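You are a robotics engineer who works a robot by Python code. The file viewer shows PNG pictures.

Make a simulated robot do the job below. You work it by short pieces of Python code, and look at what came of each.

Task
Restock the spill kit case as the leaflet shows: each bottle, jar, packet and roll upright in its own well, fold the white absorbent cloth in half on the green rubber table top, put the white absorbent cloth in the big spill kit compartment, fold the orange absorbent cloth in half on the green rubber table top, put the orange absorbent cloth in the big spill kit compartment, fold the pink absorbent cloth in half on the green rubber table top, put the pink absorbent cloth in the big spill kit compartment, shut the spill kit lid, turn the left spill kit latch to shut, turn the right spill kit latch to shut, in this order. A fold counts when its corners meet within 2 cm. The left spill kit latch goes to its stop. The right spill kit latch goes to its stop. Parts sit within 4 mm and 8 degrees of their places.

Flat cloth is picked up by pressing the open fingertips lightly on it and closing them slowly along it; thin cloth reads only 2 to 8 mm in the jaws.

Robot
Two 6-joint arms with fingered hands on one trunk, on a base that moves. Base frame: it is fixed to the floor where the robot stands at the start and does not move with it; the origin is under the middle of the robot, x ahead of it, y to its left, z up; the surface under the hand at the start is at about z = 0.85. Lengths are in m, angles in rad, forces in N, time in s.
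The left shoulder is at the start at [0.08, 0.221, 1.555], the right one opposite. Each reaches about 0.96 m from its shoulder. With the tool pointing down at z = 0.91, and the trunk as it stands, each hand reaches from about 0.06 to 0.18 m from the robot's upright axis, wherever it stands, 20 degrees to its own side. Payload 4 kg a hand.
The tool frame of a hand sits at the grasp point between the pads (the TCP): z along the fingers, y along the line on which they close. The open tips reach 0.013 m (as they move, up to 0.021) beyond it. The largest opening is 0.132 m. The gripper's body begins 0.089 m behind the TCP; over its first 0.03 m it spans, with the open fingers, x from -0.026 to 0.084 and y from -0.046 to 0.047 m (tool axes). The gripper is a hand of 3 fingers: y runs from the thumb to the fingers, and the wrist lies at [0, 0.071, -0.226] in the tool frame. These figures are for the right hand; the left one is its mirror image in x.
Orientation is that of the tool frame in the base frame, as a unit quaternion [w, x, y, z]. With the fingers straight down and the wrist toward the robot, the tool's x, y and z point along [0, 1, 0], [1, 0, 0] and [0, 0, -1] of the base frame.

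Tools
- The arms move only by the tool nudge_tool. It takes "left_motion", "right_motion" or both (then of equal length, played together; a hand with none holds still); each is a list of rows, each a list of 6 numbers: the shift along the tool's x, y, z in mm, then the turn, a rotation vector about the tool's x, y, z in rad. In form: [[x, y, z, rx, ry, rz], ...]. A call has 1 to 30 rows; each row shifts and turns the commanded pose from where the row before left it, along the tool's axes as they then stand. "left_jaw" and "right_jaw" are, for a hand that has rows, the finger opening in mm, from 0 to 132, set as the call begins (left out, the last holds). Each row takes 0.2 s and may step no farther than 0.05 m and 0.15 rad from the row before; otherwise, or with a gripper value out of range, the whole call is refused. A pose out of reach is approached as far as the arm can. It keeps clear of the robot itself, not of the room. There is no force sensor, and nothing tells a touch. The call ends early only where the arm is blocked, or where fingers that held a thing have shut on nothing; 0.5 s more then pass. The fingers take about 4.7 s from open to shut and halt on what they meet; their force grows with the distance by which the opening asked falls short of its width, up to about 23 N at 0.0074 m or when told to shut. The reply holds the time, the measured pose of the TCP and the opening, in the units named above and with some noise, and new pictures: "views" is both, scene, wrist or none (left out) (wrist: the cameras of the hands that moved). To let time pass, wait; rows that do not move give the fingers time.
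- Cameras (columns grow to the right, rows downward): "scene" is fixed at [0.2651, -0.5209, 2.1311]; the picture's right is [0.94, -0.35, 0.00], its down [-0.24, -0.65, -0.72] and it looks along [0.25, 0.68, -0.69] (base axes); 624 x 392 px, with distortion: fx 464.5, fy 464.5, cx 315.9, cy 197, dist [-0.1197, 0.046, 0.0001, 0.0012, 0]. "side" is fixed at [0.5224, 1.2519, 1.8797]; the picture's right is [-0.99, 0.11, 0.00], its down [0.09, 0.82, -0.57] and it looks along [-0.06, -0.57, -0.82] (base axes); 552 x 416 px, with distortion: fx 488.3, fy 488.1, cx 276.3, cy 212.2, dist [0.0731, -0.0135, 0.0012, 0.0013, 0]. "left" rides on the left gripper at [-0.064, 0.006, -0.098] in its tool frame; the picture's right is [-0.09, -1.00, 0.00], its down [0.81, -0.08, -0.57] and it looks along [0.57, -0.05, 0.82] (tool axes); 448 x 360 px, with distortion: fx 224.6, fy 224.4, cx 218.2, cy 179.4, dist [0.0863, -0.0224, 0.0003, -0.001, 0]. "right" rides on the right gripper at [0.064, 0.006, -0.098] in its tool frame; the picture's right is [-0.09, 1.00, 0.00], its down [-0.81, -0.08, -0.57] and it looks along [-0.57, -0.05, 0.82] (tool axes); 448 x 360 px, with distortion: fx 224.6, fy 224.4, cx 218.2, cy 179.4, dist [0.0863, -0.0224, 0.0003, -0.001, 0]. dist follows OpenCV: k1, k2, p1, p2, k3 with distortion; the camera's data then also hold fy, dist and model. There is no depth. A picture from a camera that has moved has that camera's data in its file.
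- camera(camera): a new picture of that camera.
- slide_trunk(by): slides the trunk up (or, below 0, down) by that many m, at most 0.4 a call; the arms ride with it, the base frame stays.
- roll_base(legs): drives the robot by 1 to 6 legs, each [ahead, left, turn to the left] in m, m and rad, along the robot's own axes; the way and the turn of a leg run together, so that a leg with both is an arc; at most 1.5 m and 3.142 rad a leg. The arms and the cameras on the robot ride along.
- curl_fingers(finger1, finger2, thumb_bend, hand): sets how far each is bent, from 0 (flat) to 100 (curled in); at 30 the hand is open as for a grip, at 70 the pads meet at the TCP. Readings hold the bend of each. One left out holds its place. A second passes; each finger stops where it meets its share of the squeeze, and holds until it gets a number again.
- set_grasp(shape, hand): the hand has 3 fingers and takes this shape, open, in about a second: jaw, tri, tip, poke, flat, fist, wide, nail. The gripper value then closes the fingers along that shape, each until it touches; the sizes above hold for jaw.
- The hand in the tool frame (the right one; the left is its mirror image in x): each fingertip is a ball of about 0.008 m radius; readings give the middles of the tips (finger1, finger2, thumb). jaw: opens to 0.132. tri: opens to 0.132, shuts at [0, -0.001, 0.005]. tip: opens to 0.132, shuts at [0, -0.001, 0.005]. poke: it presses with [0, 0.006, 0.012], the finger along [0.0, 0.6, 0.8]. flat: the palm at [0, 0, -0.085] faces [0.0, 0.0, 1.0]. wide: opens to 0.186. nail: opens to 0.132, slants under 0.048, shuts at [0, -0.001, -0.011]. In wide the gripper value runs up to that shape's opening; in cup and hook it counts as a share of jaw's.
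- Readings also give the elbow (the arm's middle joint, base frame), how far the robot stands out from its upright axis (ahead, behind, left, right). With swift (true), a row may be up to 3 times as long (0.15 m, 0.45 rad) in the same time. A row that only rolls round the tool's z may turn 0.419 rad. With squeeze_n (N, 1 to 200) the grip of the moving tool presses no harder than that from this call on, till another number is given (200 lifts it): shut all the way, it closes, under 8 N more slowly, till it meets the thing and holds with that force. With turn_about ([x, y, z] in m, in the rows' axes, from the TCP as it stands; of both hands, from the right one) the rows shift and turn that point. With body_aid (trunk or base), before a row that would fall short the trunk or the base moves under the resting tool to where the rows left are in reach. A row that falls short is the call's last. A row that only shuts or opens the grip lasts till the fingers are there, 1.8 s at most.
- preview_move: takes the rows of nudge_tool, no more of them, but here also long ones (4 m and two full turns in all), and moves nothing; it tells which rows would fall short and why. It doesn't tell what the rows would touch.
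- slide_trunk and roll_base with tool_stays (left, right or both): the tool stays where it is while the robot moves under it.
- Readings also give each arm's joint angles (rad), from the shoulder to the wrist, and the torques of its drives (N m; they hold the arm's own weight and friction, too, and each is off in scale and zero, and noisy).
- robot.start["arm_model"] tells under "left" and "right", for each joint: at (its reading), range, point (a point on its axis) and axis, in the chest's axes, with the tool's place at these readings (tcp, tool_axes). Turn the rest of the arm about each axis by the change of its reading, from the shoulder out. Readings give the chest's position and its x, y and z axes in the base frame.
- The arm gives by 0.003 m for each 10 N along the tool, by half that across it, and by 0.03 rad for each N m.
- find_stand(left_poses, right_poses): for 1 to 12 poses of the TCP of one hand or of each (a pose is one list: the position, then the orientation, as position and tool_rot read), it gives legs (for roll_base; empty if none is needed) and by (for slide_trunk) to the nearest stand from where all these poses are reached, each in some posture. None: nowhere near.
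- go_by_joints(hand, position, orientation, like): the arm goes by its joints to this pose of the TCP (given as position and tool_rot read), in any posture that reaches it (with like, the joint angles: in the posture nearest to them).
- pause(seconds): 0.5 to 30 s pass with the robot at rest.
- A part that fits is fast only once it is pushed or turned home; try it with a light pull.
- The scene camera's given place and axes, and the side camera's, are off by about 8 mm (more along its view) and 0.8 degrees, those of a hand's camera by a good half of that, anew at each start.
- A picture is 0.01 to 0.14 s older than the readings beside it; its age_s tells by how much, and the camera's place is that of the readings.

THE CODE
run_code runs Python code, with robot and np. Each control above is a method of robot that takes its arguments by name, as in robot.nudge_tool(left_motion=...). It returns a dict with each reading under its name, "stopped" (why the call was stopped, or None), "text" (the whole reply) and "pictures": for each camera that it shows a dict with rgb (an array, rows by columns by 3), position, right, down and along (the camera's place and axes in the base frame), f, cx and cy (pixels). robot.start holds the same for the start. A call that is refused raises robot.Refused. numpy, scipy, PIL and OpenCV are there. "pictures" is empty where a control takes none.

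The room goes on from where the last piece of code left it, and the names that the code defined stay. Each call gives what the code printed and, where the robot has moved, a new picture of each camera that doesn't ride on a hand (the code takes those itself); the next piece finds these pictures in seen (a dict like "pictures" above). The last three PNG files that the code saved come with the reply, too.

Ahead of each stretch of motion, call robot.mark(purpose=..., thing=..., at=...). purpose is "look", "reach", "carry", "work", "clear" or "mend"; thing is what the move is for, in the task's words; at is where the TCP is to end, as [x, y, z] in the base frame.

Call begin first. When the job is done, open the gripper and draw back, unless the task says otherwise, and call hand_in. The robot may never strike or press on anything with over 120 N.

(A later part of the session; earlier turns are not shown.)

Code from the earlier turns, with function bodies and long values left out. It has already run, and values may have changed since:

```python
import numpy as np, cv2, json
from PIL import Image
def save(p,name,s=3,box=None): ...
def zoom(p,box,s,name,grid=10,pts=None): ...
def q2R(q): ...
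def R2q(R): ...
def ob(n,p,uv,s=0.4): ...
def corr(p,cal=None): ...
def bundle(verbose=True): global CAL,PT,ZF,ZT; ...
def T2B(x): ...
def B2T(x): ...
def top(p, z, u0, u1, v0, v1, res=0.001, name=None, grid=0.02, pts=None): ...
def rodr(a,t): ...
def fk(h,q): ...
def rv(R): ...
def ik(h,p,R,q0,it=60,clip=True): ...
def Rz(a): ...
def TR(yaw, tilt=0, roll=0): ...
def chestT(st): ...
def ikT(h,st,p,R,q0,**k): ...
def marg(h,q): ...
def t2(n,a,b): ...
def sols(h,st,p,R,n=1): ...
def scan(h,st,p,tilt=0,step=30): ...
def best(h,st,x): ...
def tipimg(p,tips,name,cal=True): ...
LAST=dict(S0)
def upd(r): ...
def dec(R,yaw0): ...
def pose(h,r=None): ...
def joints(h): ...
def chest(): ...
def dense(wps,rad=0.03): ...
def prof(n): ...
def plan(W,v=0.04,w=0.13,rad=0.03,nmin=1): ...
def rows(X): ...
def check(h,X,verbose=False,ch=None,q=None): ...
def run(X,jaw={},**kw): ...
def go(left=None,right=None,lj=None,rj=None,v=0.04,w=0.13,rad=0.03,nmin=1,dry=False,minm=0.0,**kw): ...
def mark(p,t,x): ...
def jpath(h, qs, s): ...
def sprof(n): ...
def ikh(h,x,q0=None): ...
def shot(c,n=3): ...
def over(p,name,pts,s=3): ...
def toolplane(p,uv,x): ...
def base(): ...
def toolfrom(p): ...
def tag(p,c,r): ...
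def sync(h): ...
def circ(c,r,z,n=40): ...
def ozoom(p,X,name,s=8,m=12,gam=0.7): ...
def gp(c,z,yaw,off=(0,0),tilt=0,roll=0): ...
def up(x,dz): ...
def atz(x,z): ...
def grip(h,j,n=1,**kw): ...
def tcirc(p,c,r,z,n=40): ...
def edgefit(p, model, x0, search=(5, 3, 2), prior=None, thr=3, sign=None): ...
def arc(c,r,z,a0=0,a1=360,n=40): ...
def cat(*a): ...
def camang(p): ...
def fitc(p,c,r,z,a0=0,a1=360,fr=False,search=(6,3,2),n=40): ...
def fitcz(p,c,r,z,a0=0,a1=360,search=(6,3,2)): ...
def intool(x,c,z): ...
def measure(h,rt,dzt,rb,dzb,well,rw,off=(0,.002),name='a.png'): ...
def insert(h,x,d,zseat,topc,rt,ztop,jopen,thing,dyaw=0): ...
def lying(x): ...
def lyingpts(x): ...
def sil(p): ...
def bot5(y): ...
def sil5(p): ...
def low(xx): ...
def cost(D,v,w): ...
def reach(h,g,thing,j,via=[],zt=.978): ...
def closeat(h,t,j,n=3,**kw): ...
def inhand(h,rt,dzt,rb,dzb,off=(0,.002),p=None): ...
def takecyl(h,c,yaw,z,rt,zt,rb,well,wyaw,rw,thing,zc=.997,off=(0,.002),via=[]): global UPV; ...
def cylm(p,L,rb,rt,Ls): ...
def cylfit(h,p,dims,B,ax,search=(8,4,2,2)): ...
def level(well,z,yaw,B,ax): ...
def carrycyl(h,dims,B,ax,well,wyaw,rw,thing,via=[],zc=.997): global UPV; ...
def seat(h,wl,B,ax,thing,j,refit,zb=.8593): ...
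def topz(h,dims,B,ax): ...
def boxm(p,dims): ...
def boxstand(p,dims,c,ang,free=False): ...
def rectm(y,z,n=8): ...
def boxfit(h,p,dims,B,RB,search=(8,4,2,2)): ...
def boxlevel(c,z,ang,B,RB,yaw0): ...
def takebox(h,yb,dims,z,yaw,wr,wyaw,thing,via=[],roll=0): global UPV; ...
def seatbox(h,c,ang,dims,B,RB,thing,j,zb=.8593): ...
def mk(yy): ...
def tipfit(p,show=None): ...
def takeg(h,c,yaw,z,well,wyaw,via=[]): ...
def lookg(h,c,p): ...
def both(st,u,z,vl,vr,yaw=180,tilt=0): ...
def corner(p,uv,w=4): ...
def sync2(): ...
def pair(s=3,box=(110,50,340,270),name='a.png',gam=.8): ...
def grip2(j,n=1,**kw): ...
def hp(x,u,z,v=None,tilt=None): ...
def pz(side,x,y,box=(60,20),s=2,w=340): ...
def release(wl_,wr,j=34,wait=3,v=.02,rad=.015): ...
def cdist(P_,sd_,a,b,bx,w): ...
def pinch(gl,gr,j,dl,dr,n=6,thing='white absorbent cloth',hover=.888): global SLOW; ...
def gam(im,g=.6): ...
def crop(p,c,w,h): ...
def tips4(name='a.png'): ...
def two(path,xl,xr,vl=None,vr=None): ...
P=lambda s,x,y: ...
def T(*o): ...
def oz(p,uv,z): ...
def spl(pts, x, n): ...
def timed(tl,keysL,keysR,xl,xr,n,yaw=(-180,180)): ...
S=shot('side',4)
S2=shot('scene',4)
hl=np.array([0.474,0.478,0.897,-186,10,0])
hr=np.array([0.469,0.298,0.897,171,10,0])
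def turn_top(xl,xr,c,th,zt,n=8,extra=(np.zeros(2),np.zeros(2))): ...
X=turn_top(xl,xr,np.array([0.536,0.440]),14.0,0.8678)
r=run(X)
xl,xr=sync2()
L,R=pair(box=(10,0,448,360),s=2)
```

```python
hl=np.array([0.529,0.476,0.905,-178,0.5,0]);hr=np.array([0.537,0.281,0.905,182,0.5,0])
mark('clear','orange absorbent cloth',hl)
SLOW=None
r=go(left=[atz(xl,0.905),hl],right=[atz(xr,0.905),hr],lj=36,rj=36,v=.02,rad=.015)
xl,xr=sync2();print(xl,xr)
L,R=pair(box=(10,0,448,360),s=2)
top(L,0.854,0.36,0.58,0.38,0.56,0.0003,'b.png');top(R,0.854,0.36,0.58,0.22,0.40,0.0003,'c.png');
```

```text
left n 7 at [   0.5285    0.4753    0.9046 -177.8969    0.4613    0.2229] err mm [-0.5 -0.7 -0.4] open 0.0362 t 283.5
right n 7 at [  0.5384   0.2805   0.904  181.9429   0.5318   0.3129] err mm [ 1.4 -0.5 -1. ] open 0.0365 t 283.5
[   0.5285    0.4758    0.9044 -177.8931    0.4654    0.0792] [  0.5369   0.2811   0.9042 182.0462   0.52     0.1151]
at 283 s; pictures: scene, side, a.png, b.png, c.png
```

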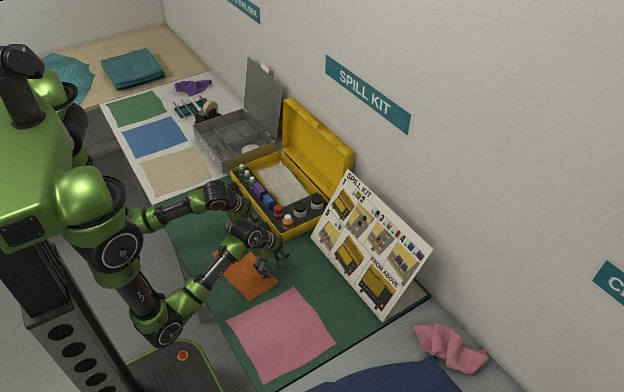

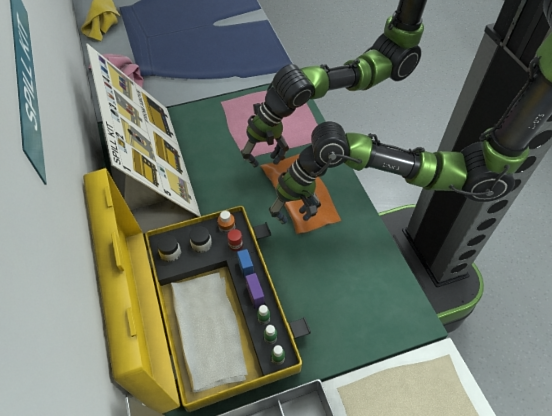

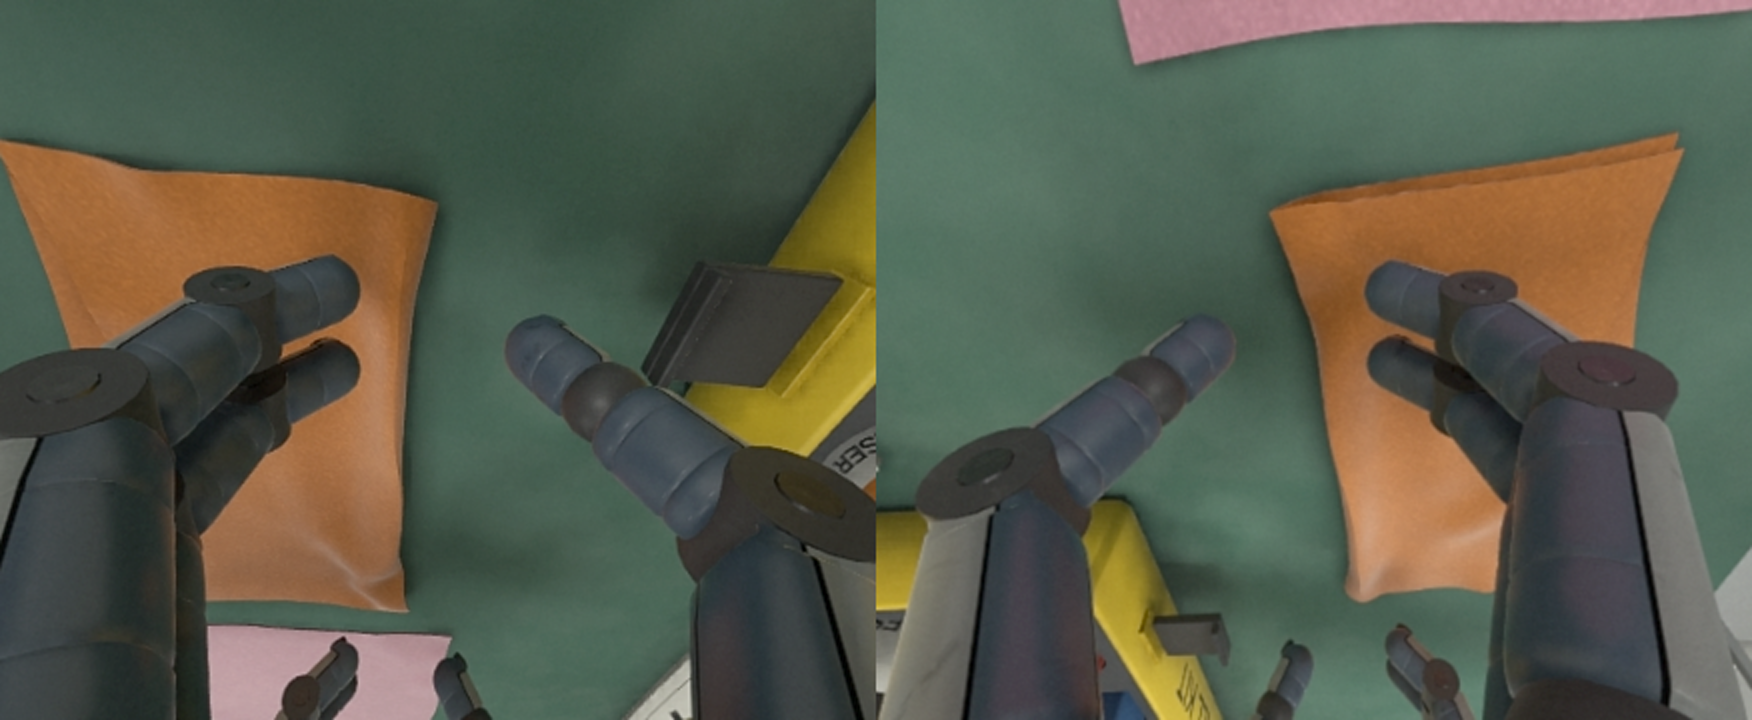

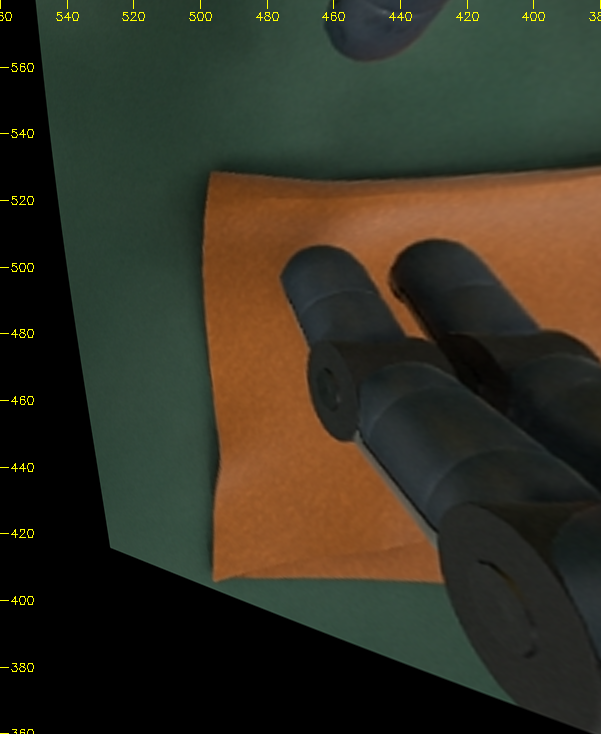

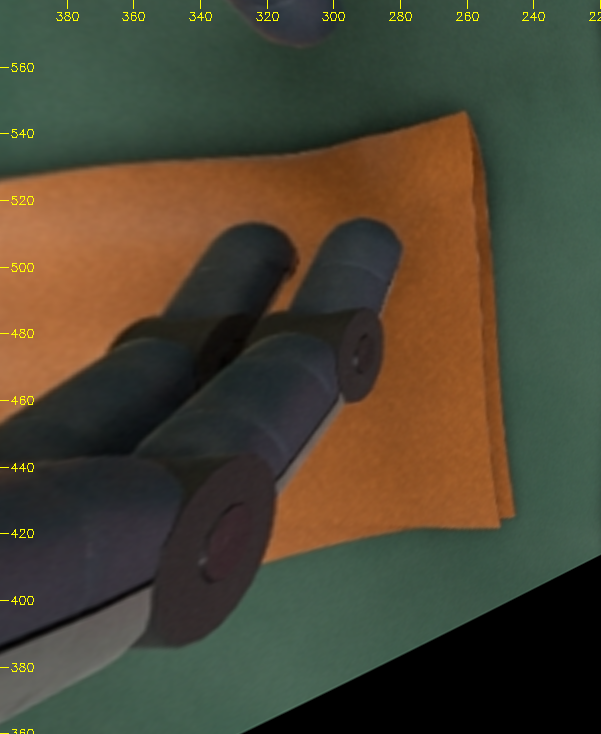

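```python
L=shot('left',6);R=shot('right',6)
def enh(im): 
    g=im.astype(np.float32)[...,0];return np.clip((g-90)*2.2,0,255).astype(np.uint8)
a=np.hstack([cv2.resize(enh(L['rgb'][85:200,160:240]),None,fx=7,fy=7,interpolation=cv2.INTER_CUBIC),cv2.resize(enh(R['rgb'][85:200,185:265]),None,fx=7,fy=7,interpolation=cv2.INTER_CUBIC)])
Image.fromarray(a).save('a.png')
a=np.hstack([cv2.resize(L['rgb'][250:320,150:230][::-1],None,fx=9,fy=9,interpolation=cv2.INTER_CUBIC),cv2.resize(R['rgb'][250:320,220:300][::-1],None,fx=9,fy=9,interpolation=cv2.INTER_CUBIC)])
Image.fromarray(a).save('b.png')
print(T((L,P('L',438,204)),(R,P('R',1350,597))),T((L,P('L',408,611)),(R,P('R',1270,213))))
```

```text
(array([0.5254, 0.4978, 0.8587]), [2.9, 2.9]) (array([0.5466, 0.2593, 0.8587]), [0.7, 0.7])
at 283 s; pictures: a.png, b.png
```

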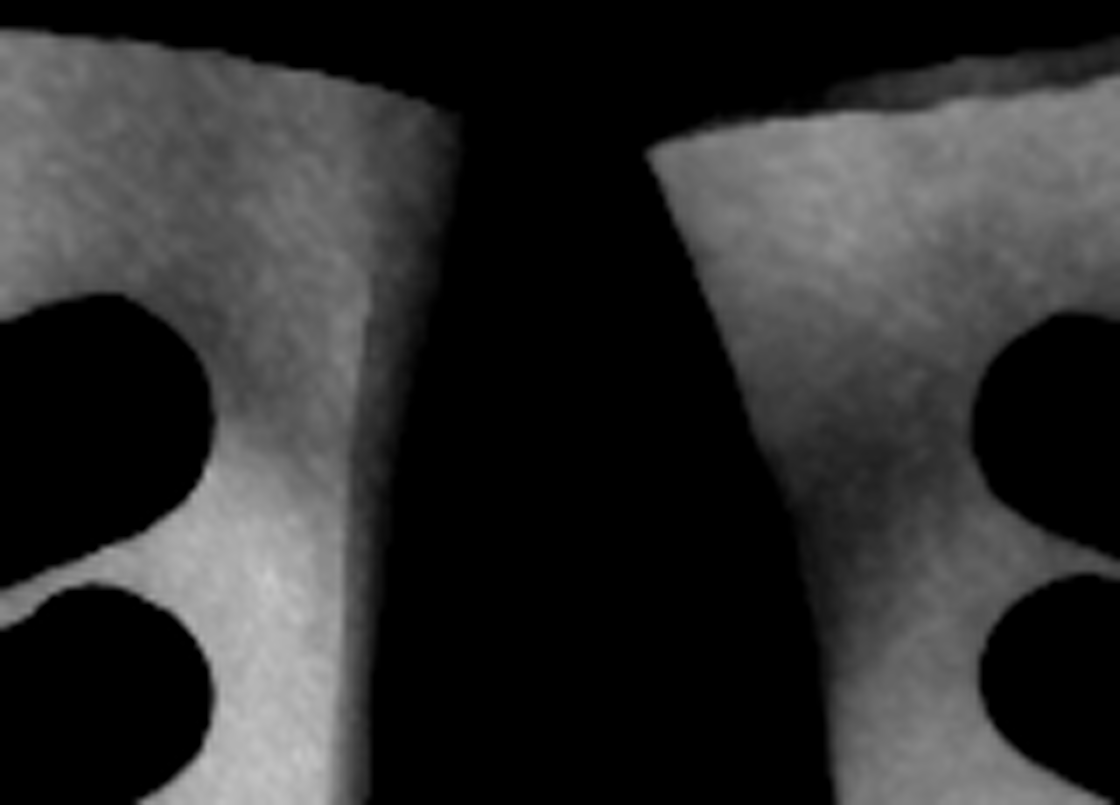

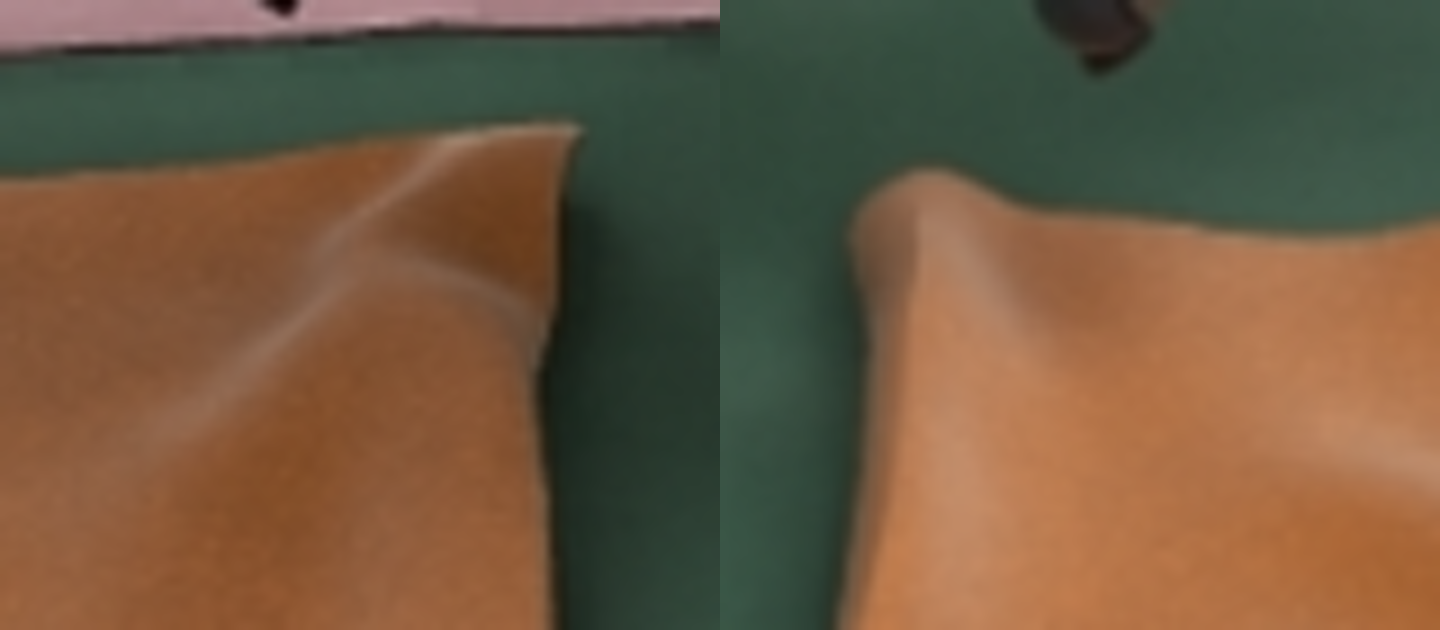

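```python
gl=np.array([0.5232,0.4765,0.8645,-179,0.7,0]);gr=np.array([0.5365,0.2825,0.8645,183,0.7,0])
L,R=pinch(gl,gr,36,0,0,n=5,thing='orange absorbent cloth')
S=shot('side',4);S2=shot('scene',4)
top(S,0.853,0.32,0.61,0.22,0.56,0.0004,'b.png');
```

```text
left n 5 at [   0.5231    0.4757    0.8664 -179.1145    0.663    -0.0849] err mm [-0.1 -0.8  1.9] open 0.0365 t 284.7
right n 5 at [  0.5376   0.282    0.8663 182.3551   0.5308   0.3149] err mm [ 1.1 -0.5  1.8] open 0.0365 t 284.7
[   0.5233    0.4762    0.8663 -179.0659    0.5969   -0.1883] [  0.5363   0.2825   0.8664 182.5368   0.4833   0.1568]
left open 0.0 [[-0.0115, 0.0084, 0.0043], [0.0115, 0.0069, 0.0049], [0.0, -0.0031, 0.004]] [70.0, 70.0, 70.0]
right open 0.0 [[0.0112, 0.0063, 0.0041], [-0.0119, 0.0066, 0.0047], [-0.0001, -0.0036, 0.0046]] [71.0, 71.0, 70.0]
None 288.7 (array([   0.5245,    0.4763,    0.867 , -179.1128,    0.733 ,   -0.0877]), array([  0.5371,   0.2834,   0.8668, 182.8241,   0.7458,  -0.0307]))
at 289 s; pictures: scene, side, c.png, a.png, b.png
```

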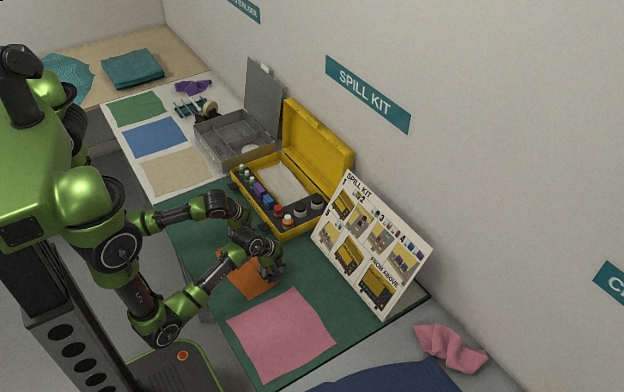

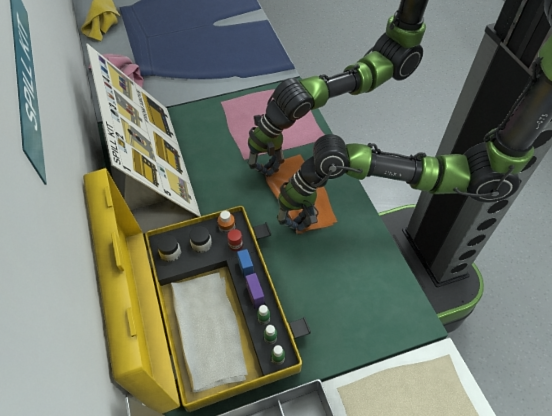

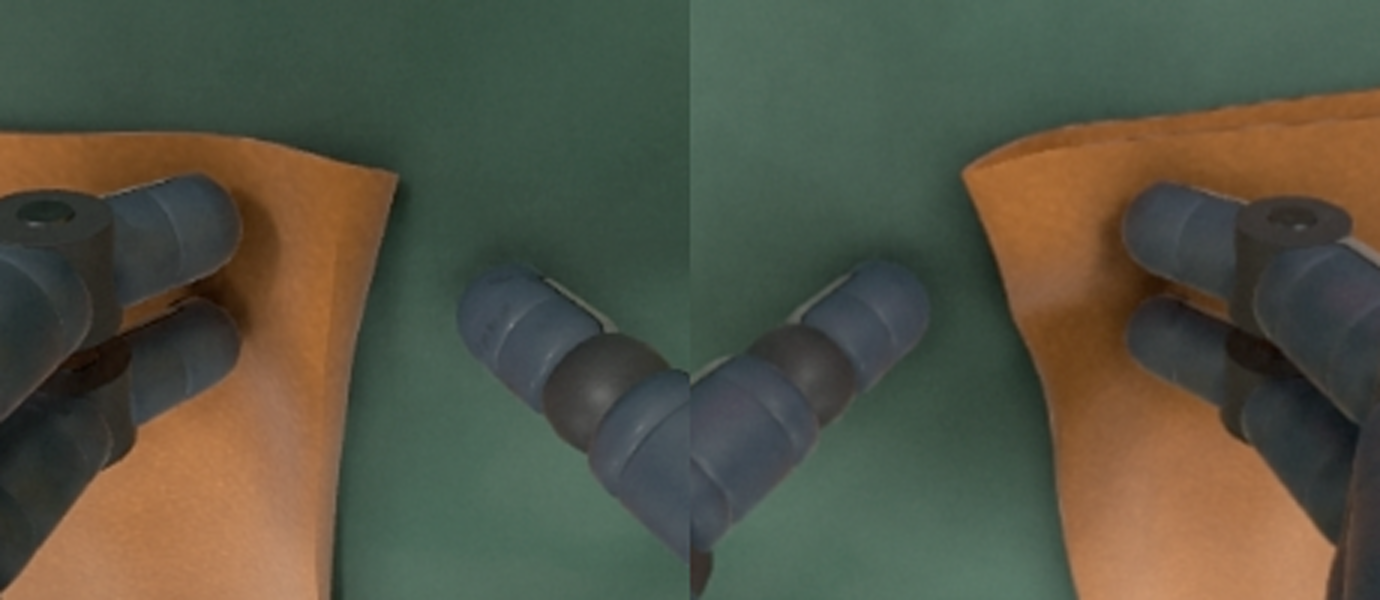

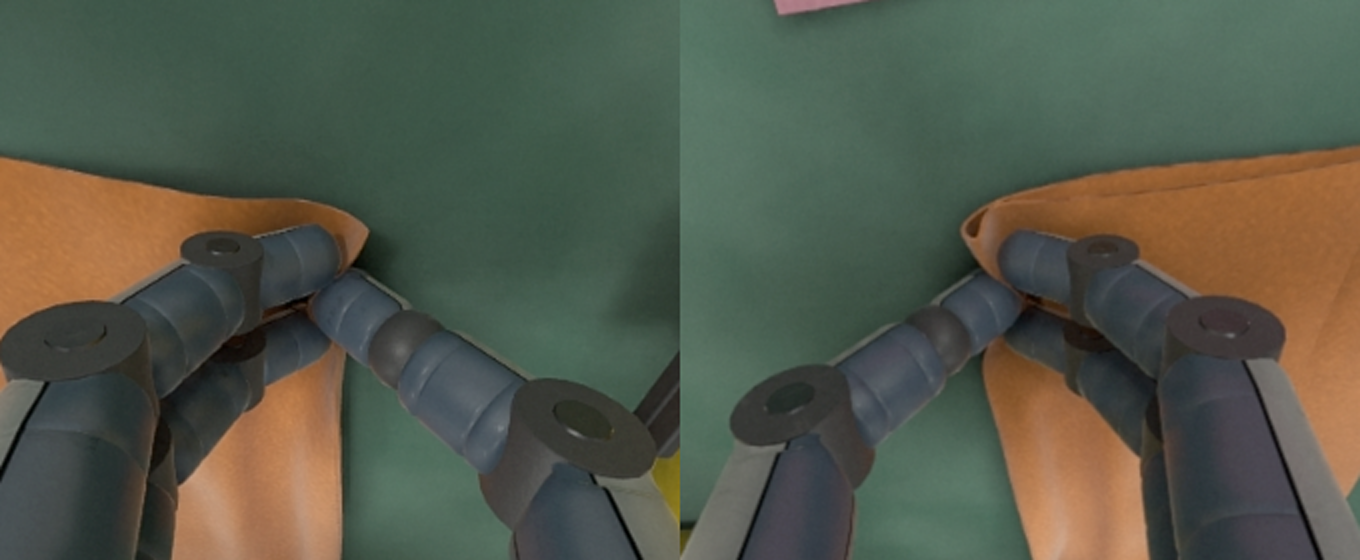

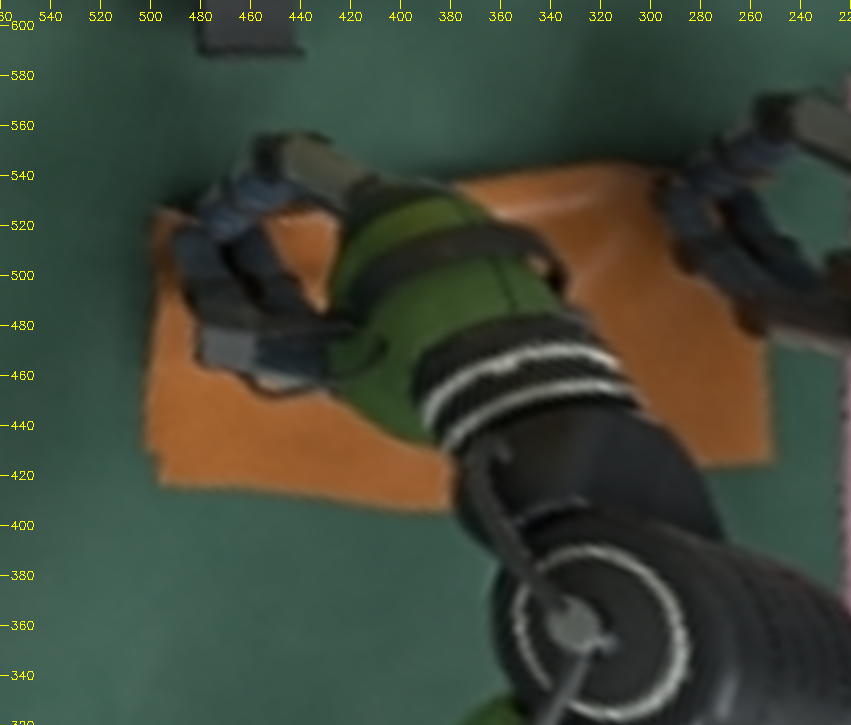

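```python
xl,xr=sync2()
SLOW=[0.885,0.868,0.008]
tl=np.array([0.525,0.4765,1.085,-180,0,0]);tr=np.array([0.525,0.2835,1.085,180,0,0])
wl=[xl+[-.003,0,.03,0,0,0],hp(tl,0.495,0.98),tl];wr=[xr+[-.003,0,.03,0,0,0],hp(tr,0.50,0.98),tr]
mark('carry','orange absorbent cloth',[0.842,0.7705,0.885])
r=go(left=wl,right=wr,v=.026,rad=.03)
xl,xr=sync2();print(xl,xr,r['left_fingertips'],r['right_fingertips'])
L=shot('left',1);R=shot('right',1);save(np.hstack([L['rgb'],R['rgb']]),'a.png',2);print(LAST['clock'])
```

```text
left n 12 at [   0.524     0.4764    1.083  -180.0089    0.1434    0.1789] err mm [-1.  -0.1 -2. ] open 0.0 t 291.7
right n 12 at [  0.5261   0.2827   1.083  179.7398  -0.2678   0.2156] err mm [ 1.1 -0.8 -2. ] open 0.0 t 291.7
[   0.5243    0.4767    1.0829 -179.9926    0.1653    0.0688] [  0.5252   0.2834   1.083  179.9236  -0.305    0.0347] [[-0.012, 0.0068, 0.0052], [0.0117, 0.0057, 0.0056], [0.0, -0.0031, 0.004]] [[0.0112, 0.0063, 0.0041], [-0.0119, 0.0066, 0.0047], [-0.0001, -0.0036, 0.0046]]
291.7
at 292 s; pictures: scene, side, a.png
```

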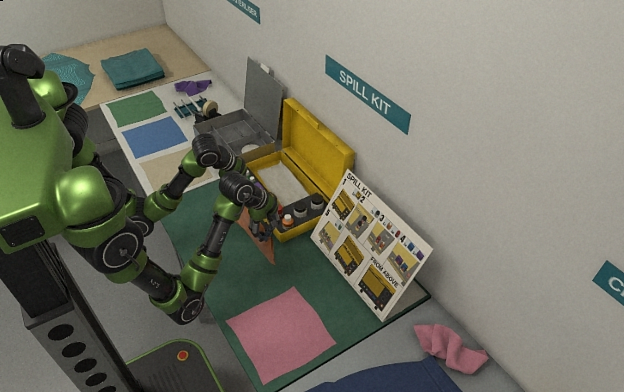

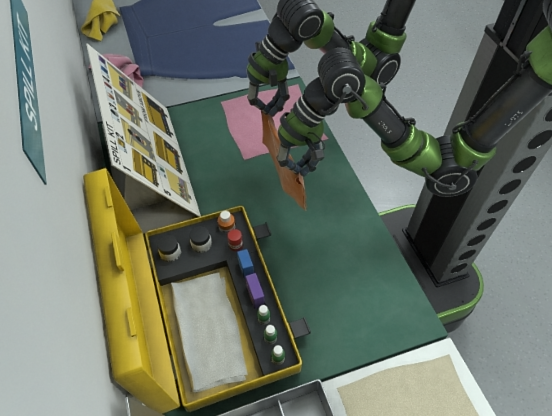

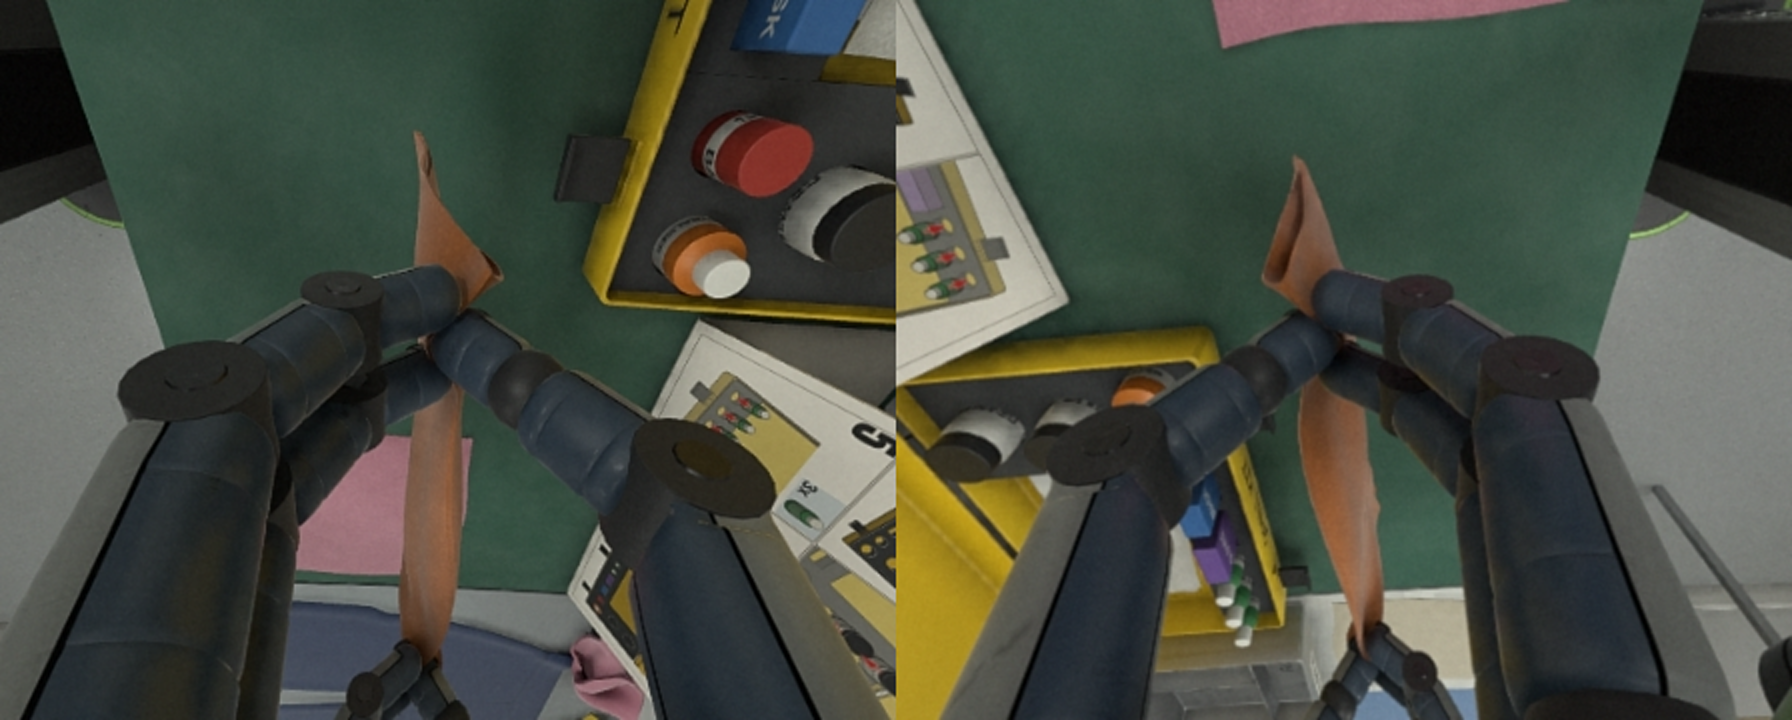

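```python
L=shot('left',2);R=shot('right',2);S=shot('side',5);S2=shot('scene',5);print(LAST['clock'])
save(np.hstack([L['rgb'][50:170,180:280],R['rgb'][50:170,165:265]]),'a.png',8)
zoom(S,(280,165,325,220),18,'b.png',grid=5);zoom(S2,(250,225,295,275),18,'c.png',grid=5)
```

```text
291.7
at 292 s; pictures: a.png, b.png, c.png
```

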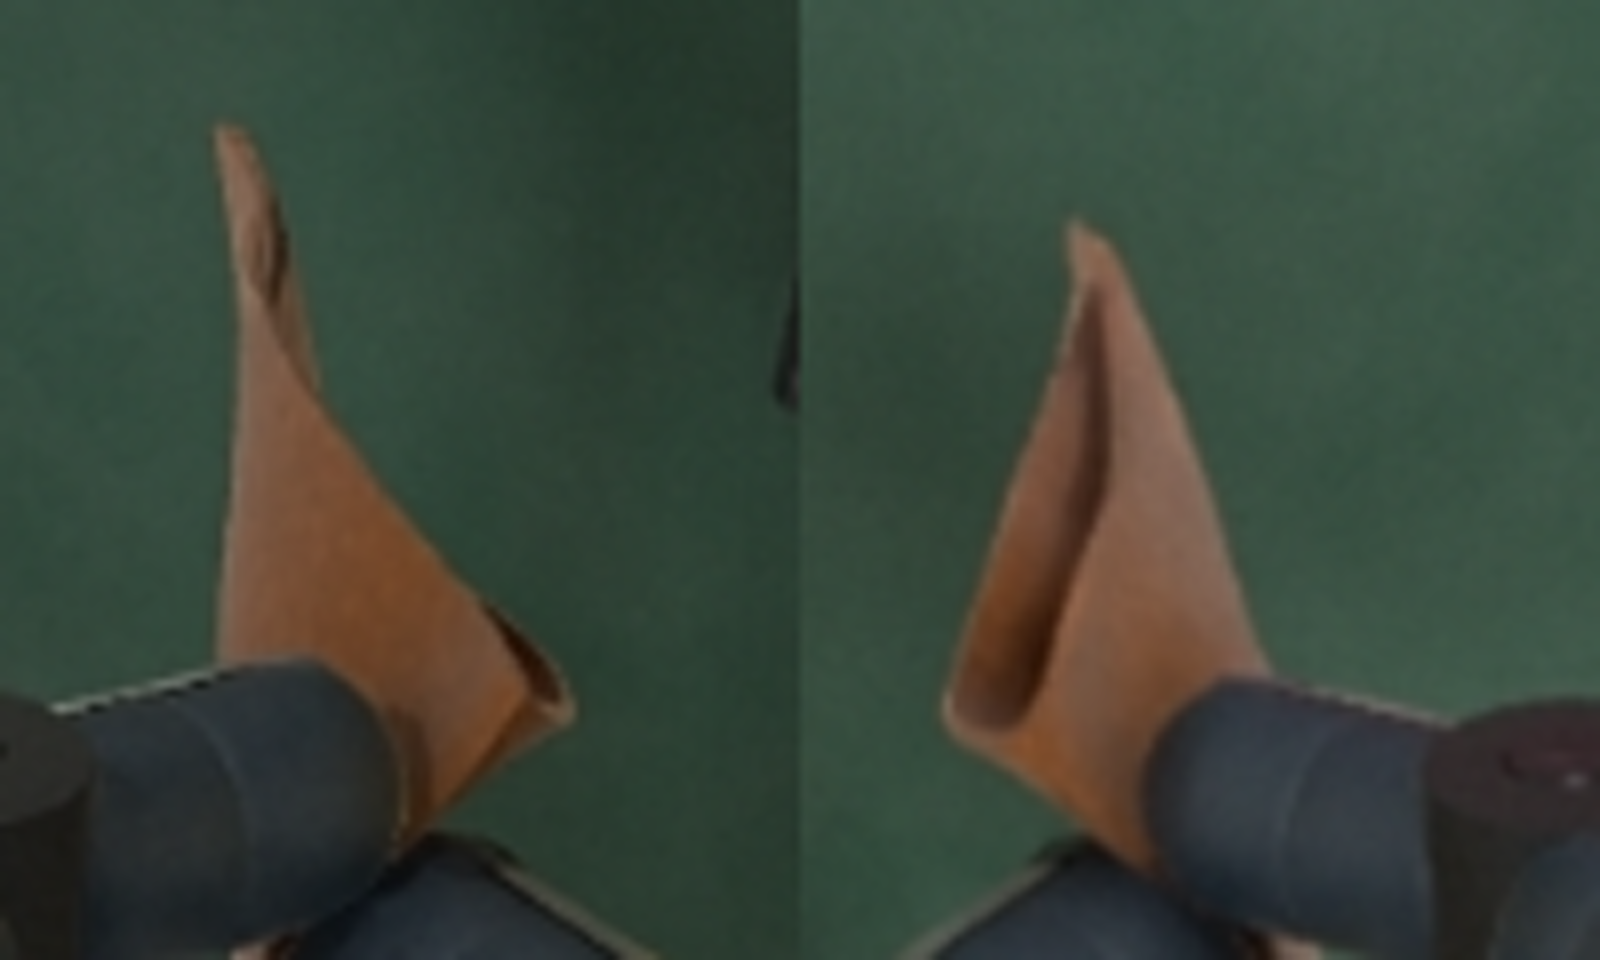

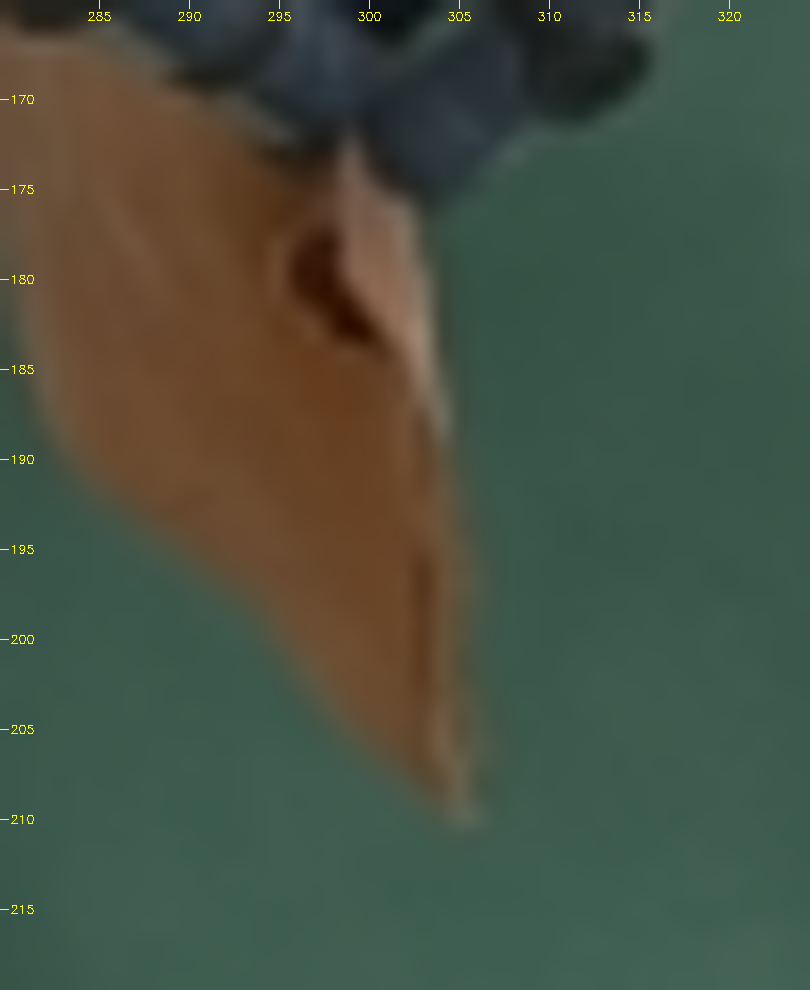

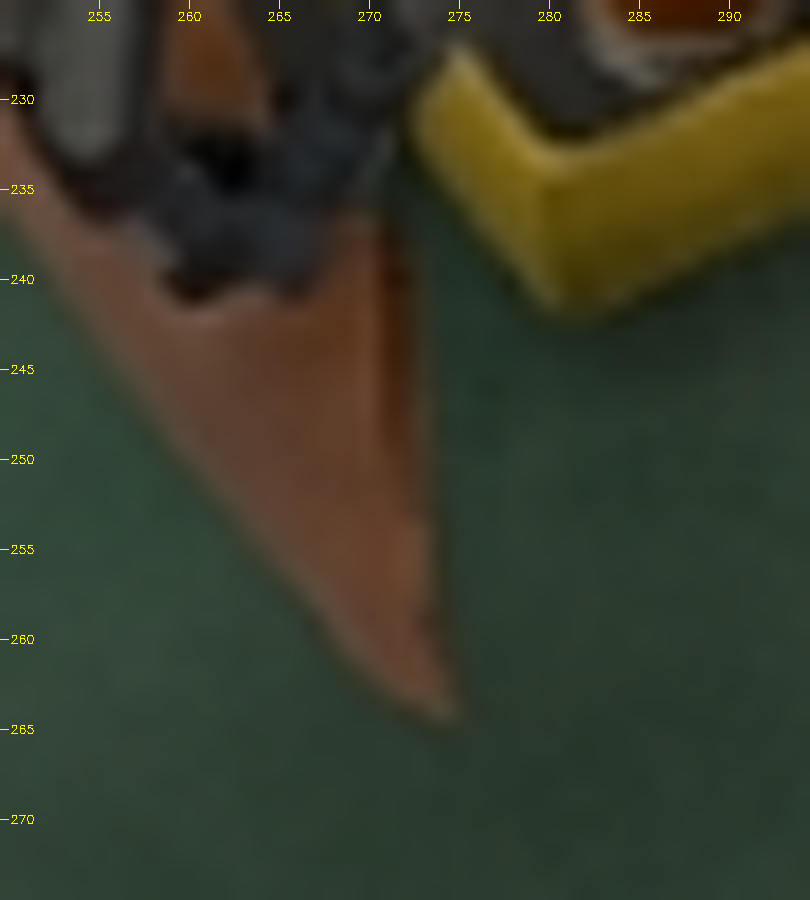

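```python
print('L far',T((L,(210,65.6)),(S,(305.3,210.6))))
print('L near',T((L,(207,65)),(S,(306.6,206.8))))
print('R far',T((R,(199,76.3)),(S2,(275,264.8))))
print('R near',T((R,(203,79)),(S2,(271,262.8))),T((R,(203,79)),(S2,(273,258))))
zoom(S2,(225,190,290,275),12,'c.png',grid=5);zoom(S,(250,100,325,220),8,'b.png',grid=5)
print(base(),xl,xr)
```

```text
L far (array([0.5103, 0.5036, 0.9526]), [0.9, 0.9])
L near (array([0.5086, 0.5064, 0.9704]), [0.5, 0.5])
R far (array([0.537, 0.26 , 0.951]), [0.6, 0.6])
R near (array([0.5288, 0.2615, 0.9659]), [3.4, 3.4]) (array([0.5296, 0.2536, 0.9977]), [0.2, 0.2])
[0.0314 0.3908 0.1197] [   0.5243    0.4767    1.0829 -179.9926    0.1653    0.0688] [  0.5252   0.2834   1.083  179.9236  -0.305    0.0347]
at 292 s; pictures: c.png, b.png
```

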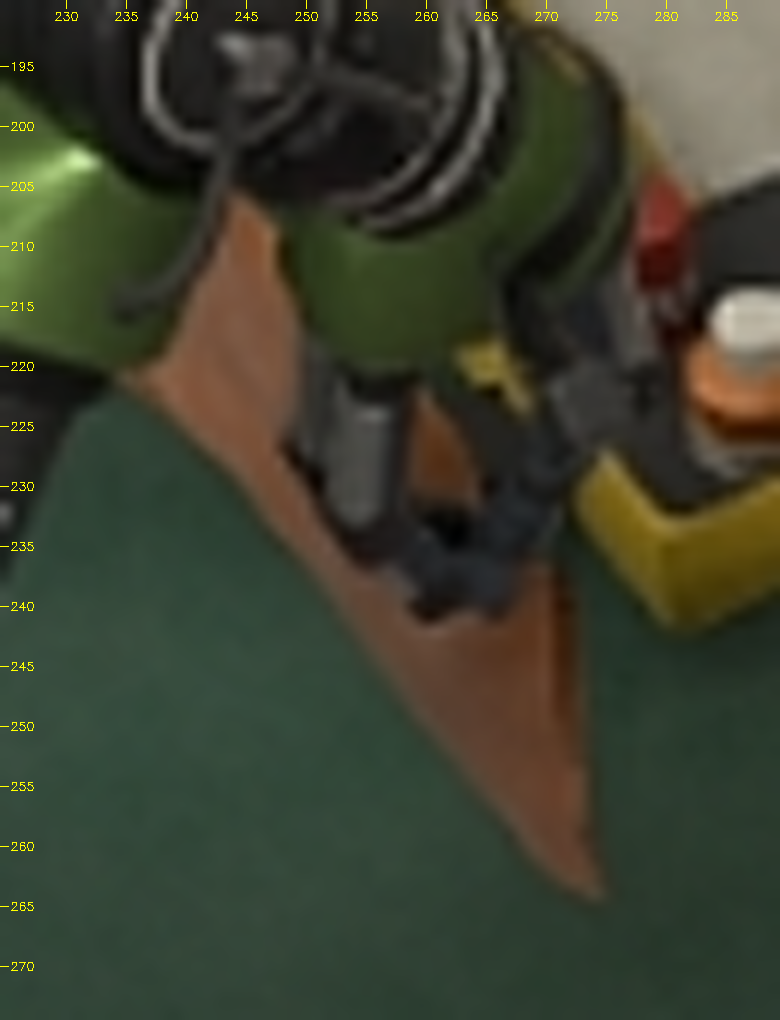

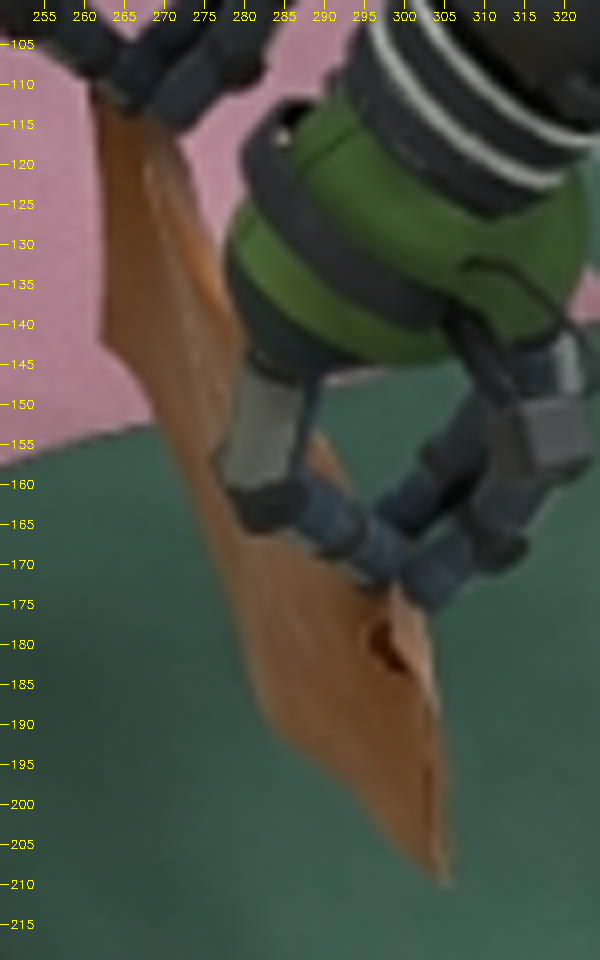

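```python
r=upd(robot.roll_base(legs=[[-0.004,0.293,0]]));print(r['stopped'],r['clock'],base())
xl,xr=sync2();print(xl,xr)
SLOW=None
tl=np.array([0.746,0.7665,1.012,-180,1,0]);tr=np.array([0.724,0.5745,1.012,179,1,0])
wl=[hp(tl,0.738,1.088,tilt=0),tl];wr=[hp(tr,0.720,1.088,tilt=0),tr]
r=go(left=wl,right=wr,v=.028,rad=.028)
xl,xr=sync2();print(xl,xr,r['left_fingertips'],r['right_fingertips'])
L,R=pair(box=(10,0,448,360),s=2)
S=shot('side',3);S2=shot('scene',3)
zoom(S,(170,190,340,400),5,'b.png');zoom(S2,(230,100,380,230),7,'c.png');print(LAST['clock'])
```

```text
None 294.5 [0.0284 0.6772 0.2343]
[   0.5198    0.7635    1.0828 -180.1705    0.1912    0.0499] [  0.5204   0.5702   1.0829 179.7341  -0.2733   0.0089]
left n 12 at [   0.7464    0.766     1.0119 -180.2579    0.7882    0.2482] err mm [ 0.4 -0.5 -0.1] open 0.0 t 297.8
right n 12 at [  0.7254   0.5737   1.012  179.0972   1.0402   0.1881] err mm [ 1.4 -0.8  0. ] open 0.0 t 297.8
[   0.7461    0.7666    1.0119 -180.18      0.8307    0.0978] [  0.724    0.5742   1.0122 179.2047   1.1546   0.0121] [[-0.012, 0.0068, 0.0052], [0.0117, 0.0057, 0.0056], [0.0, -0.0031, 0.004]] [[0.0112, 0.0063, 0.0041], [-0.0126, 0.0054, 0.0051], [-0.0001, -0.0036, 0.0046]]
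297.8
at 299 s; pictures: scene, side, a.png, b.png, c.png
```

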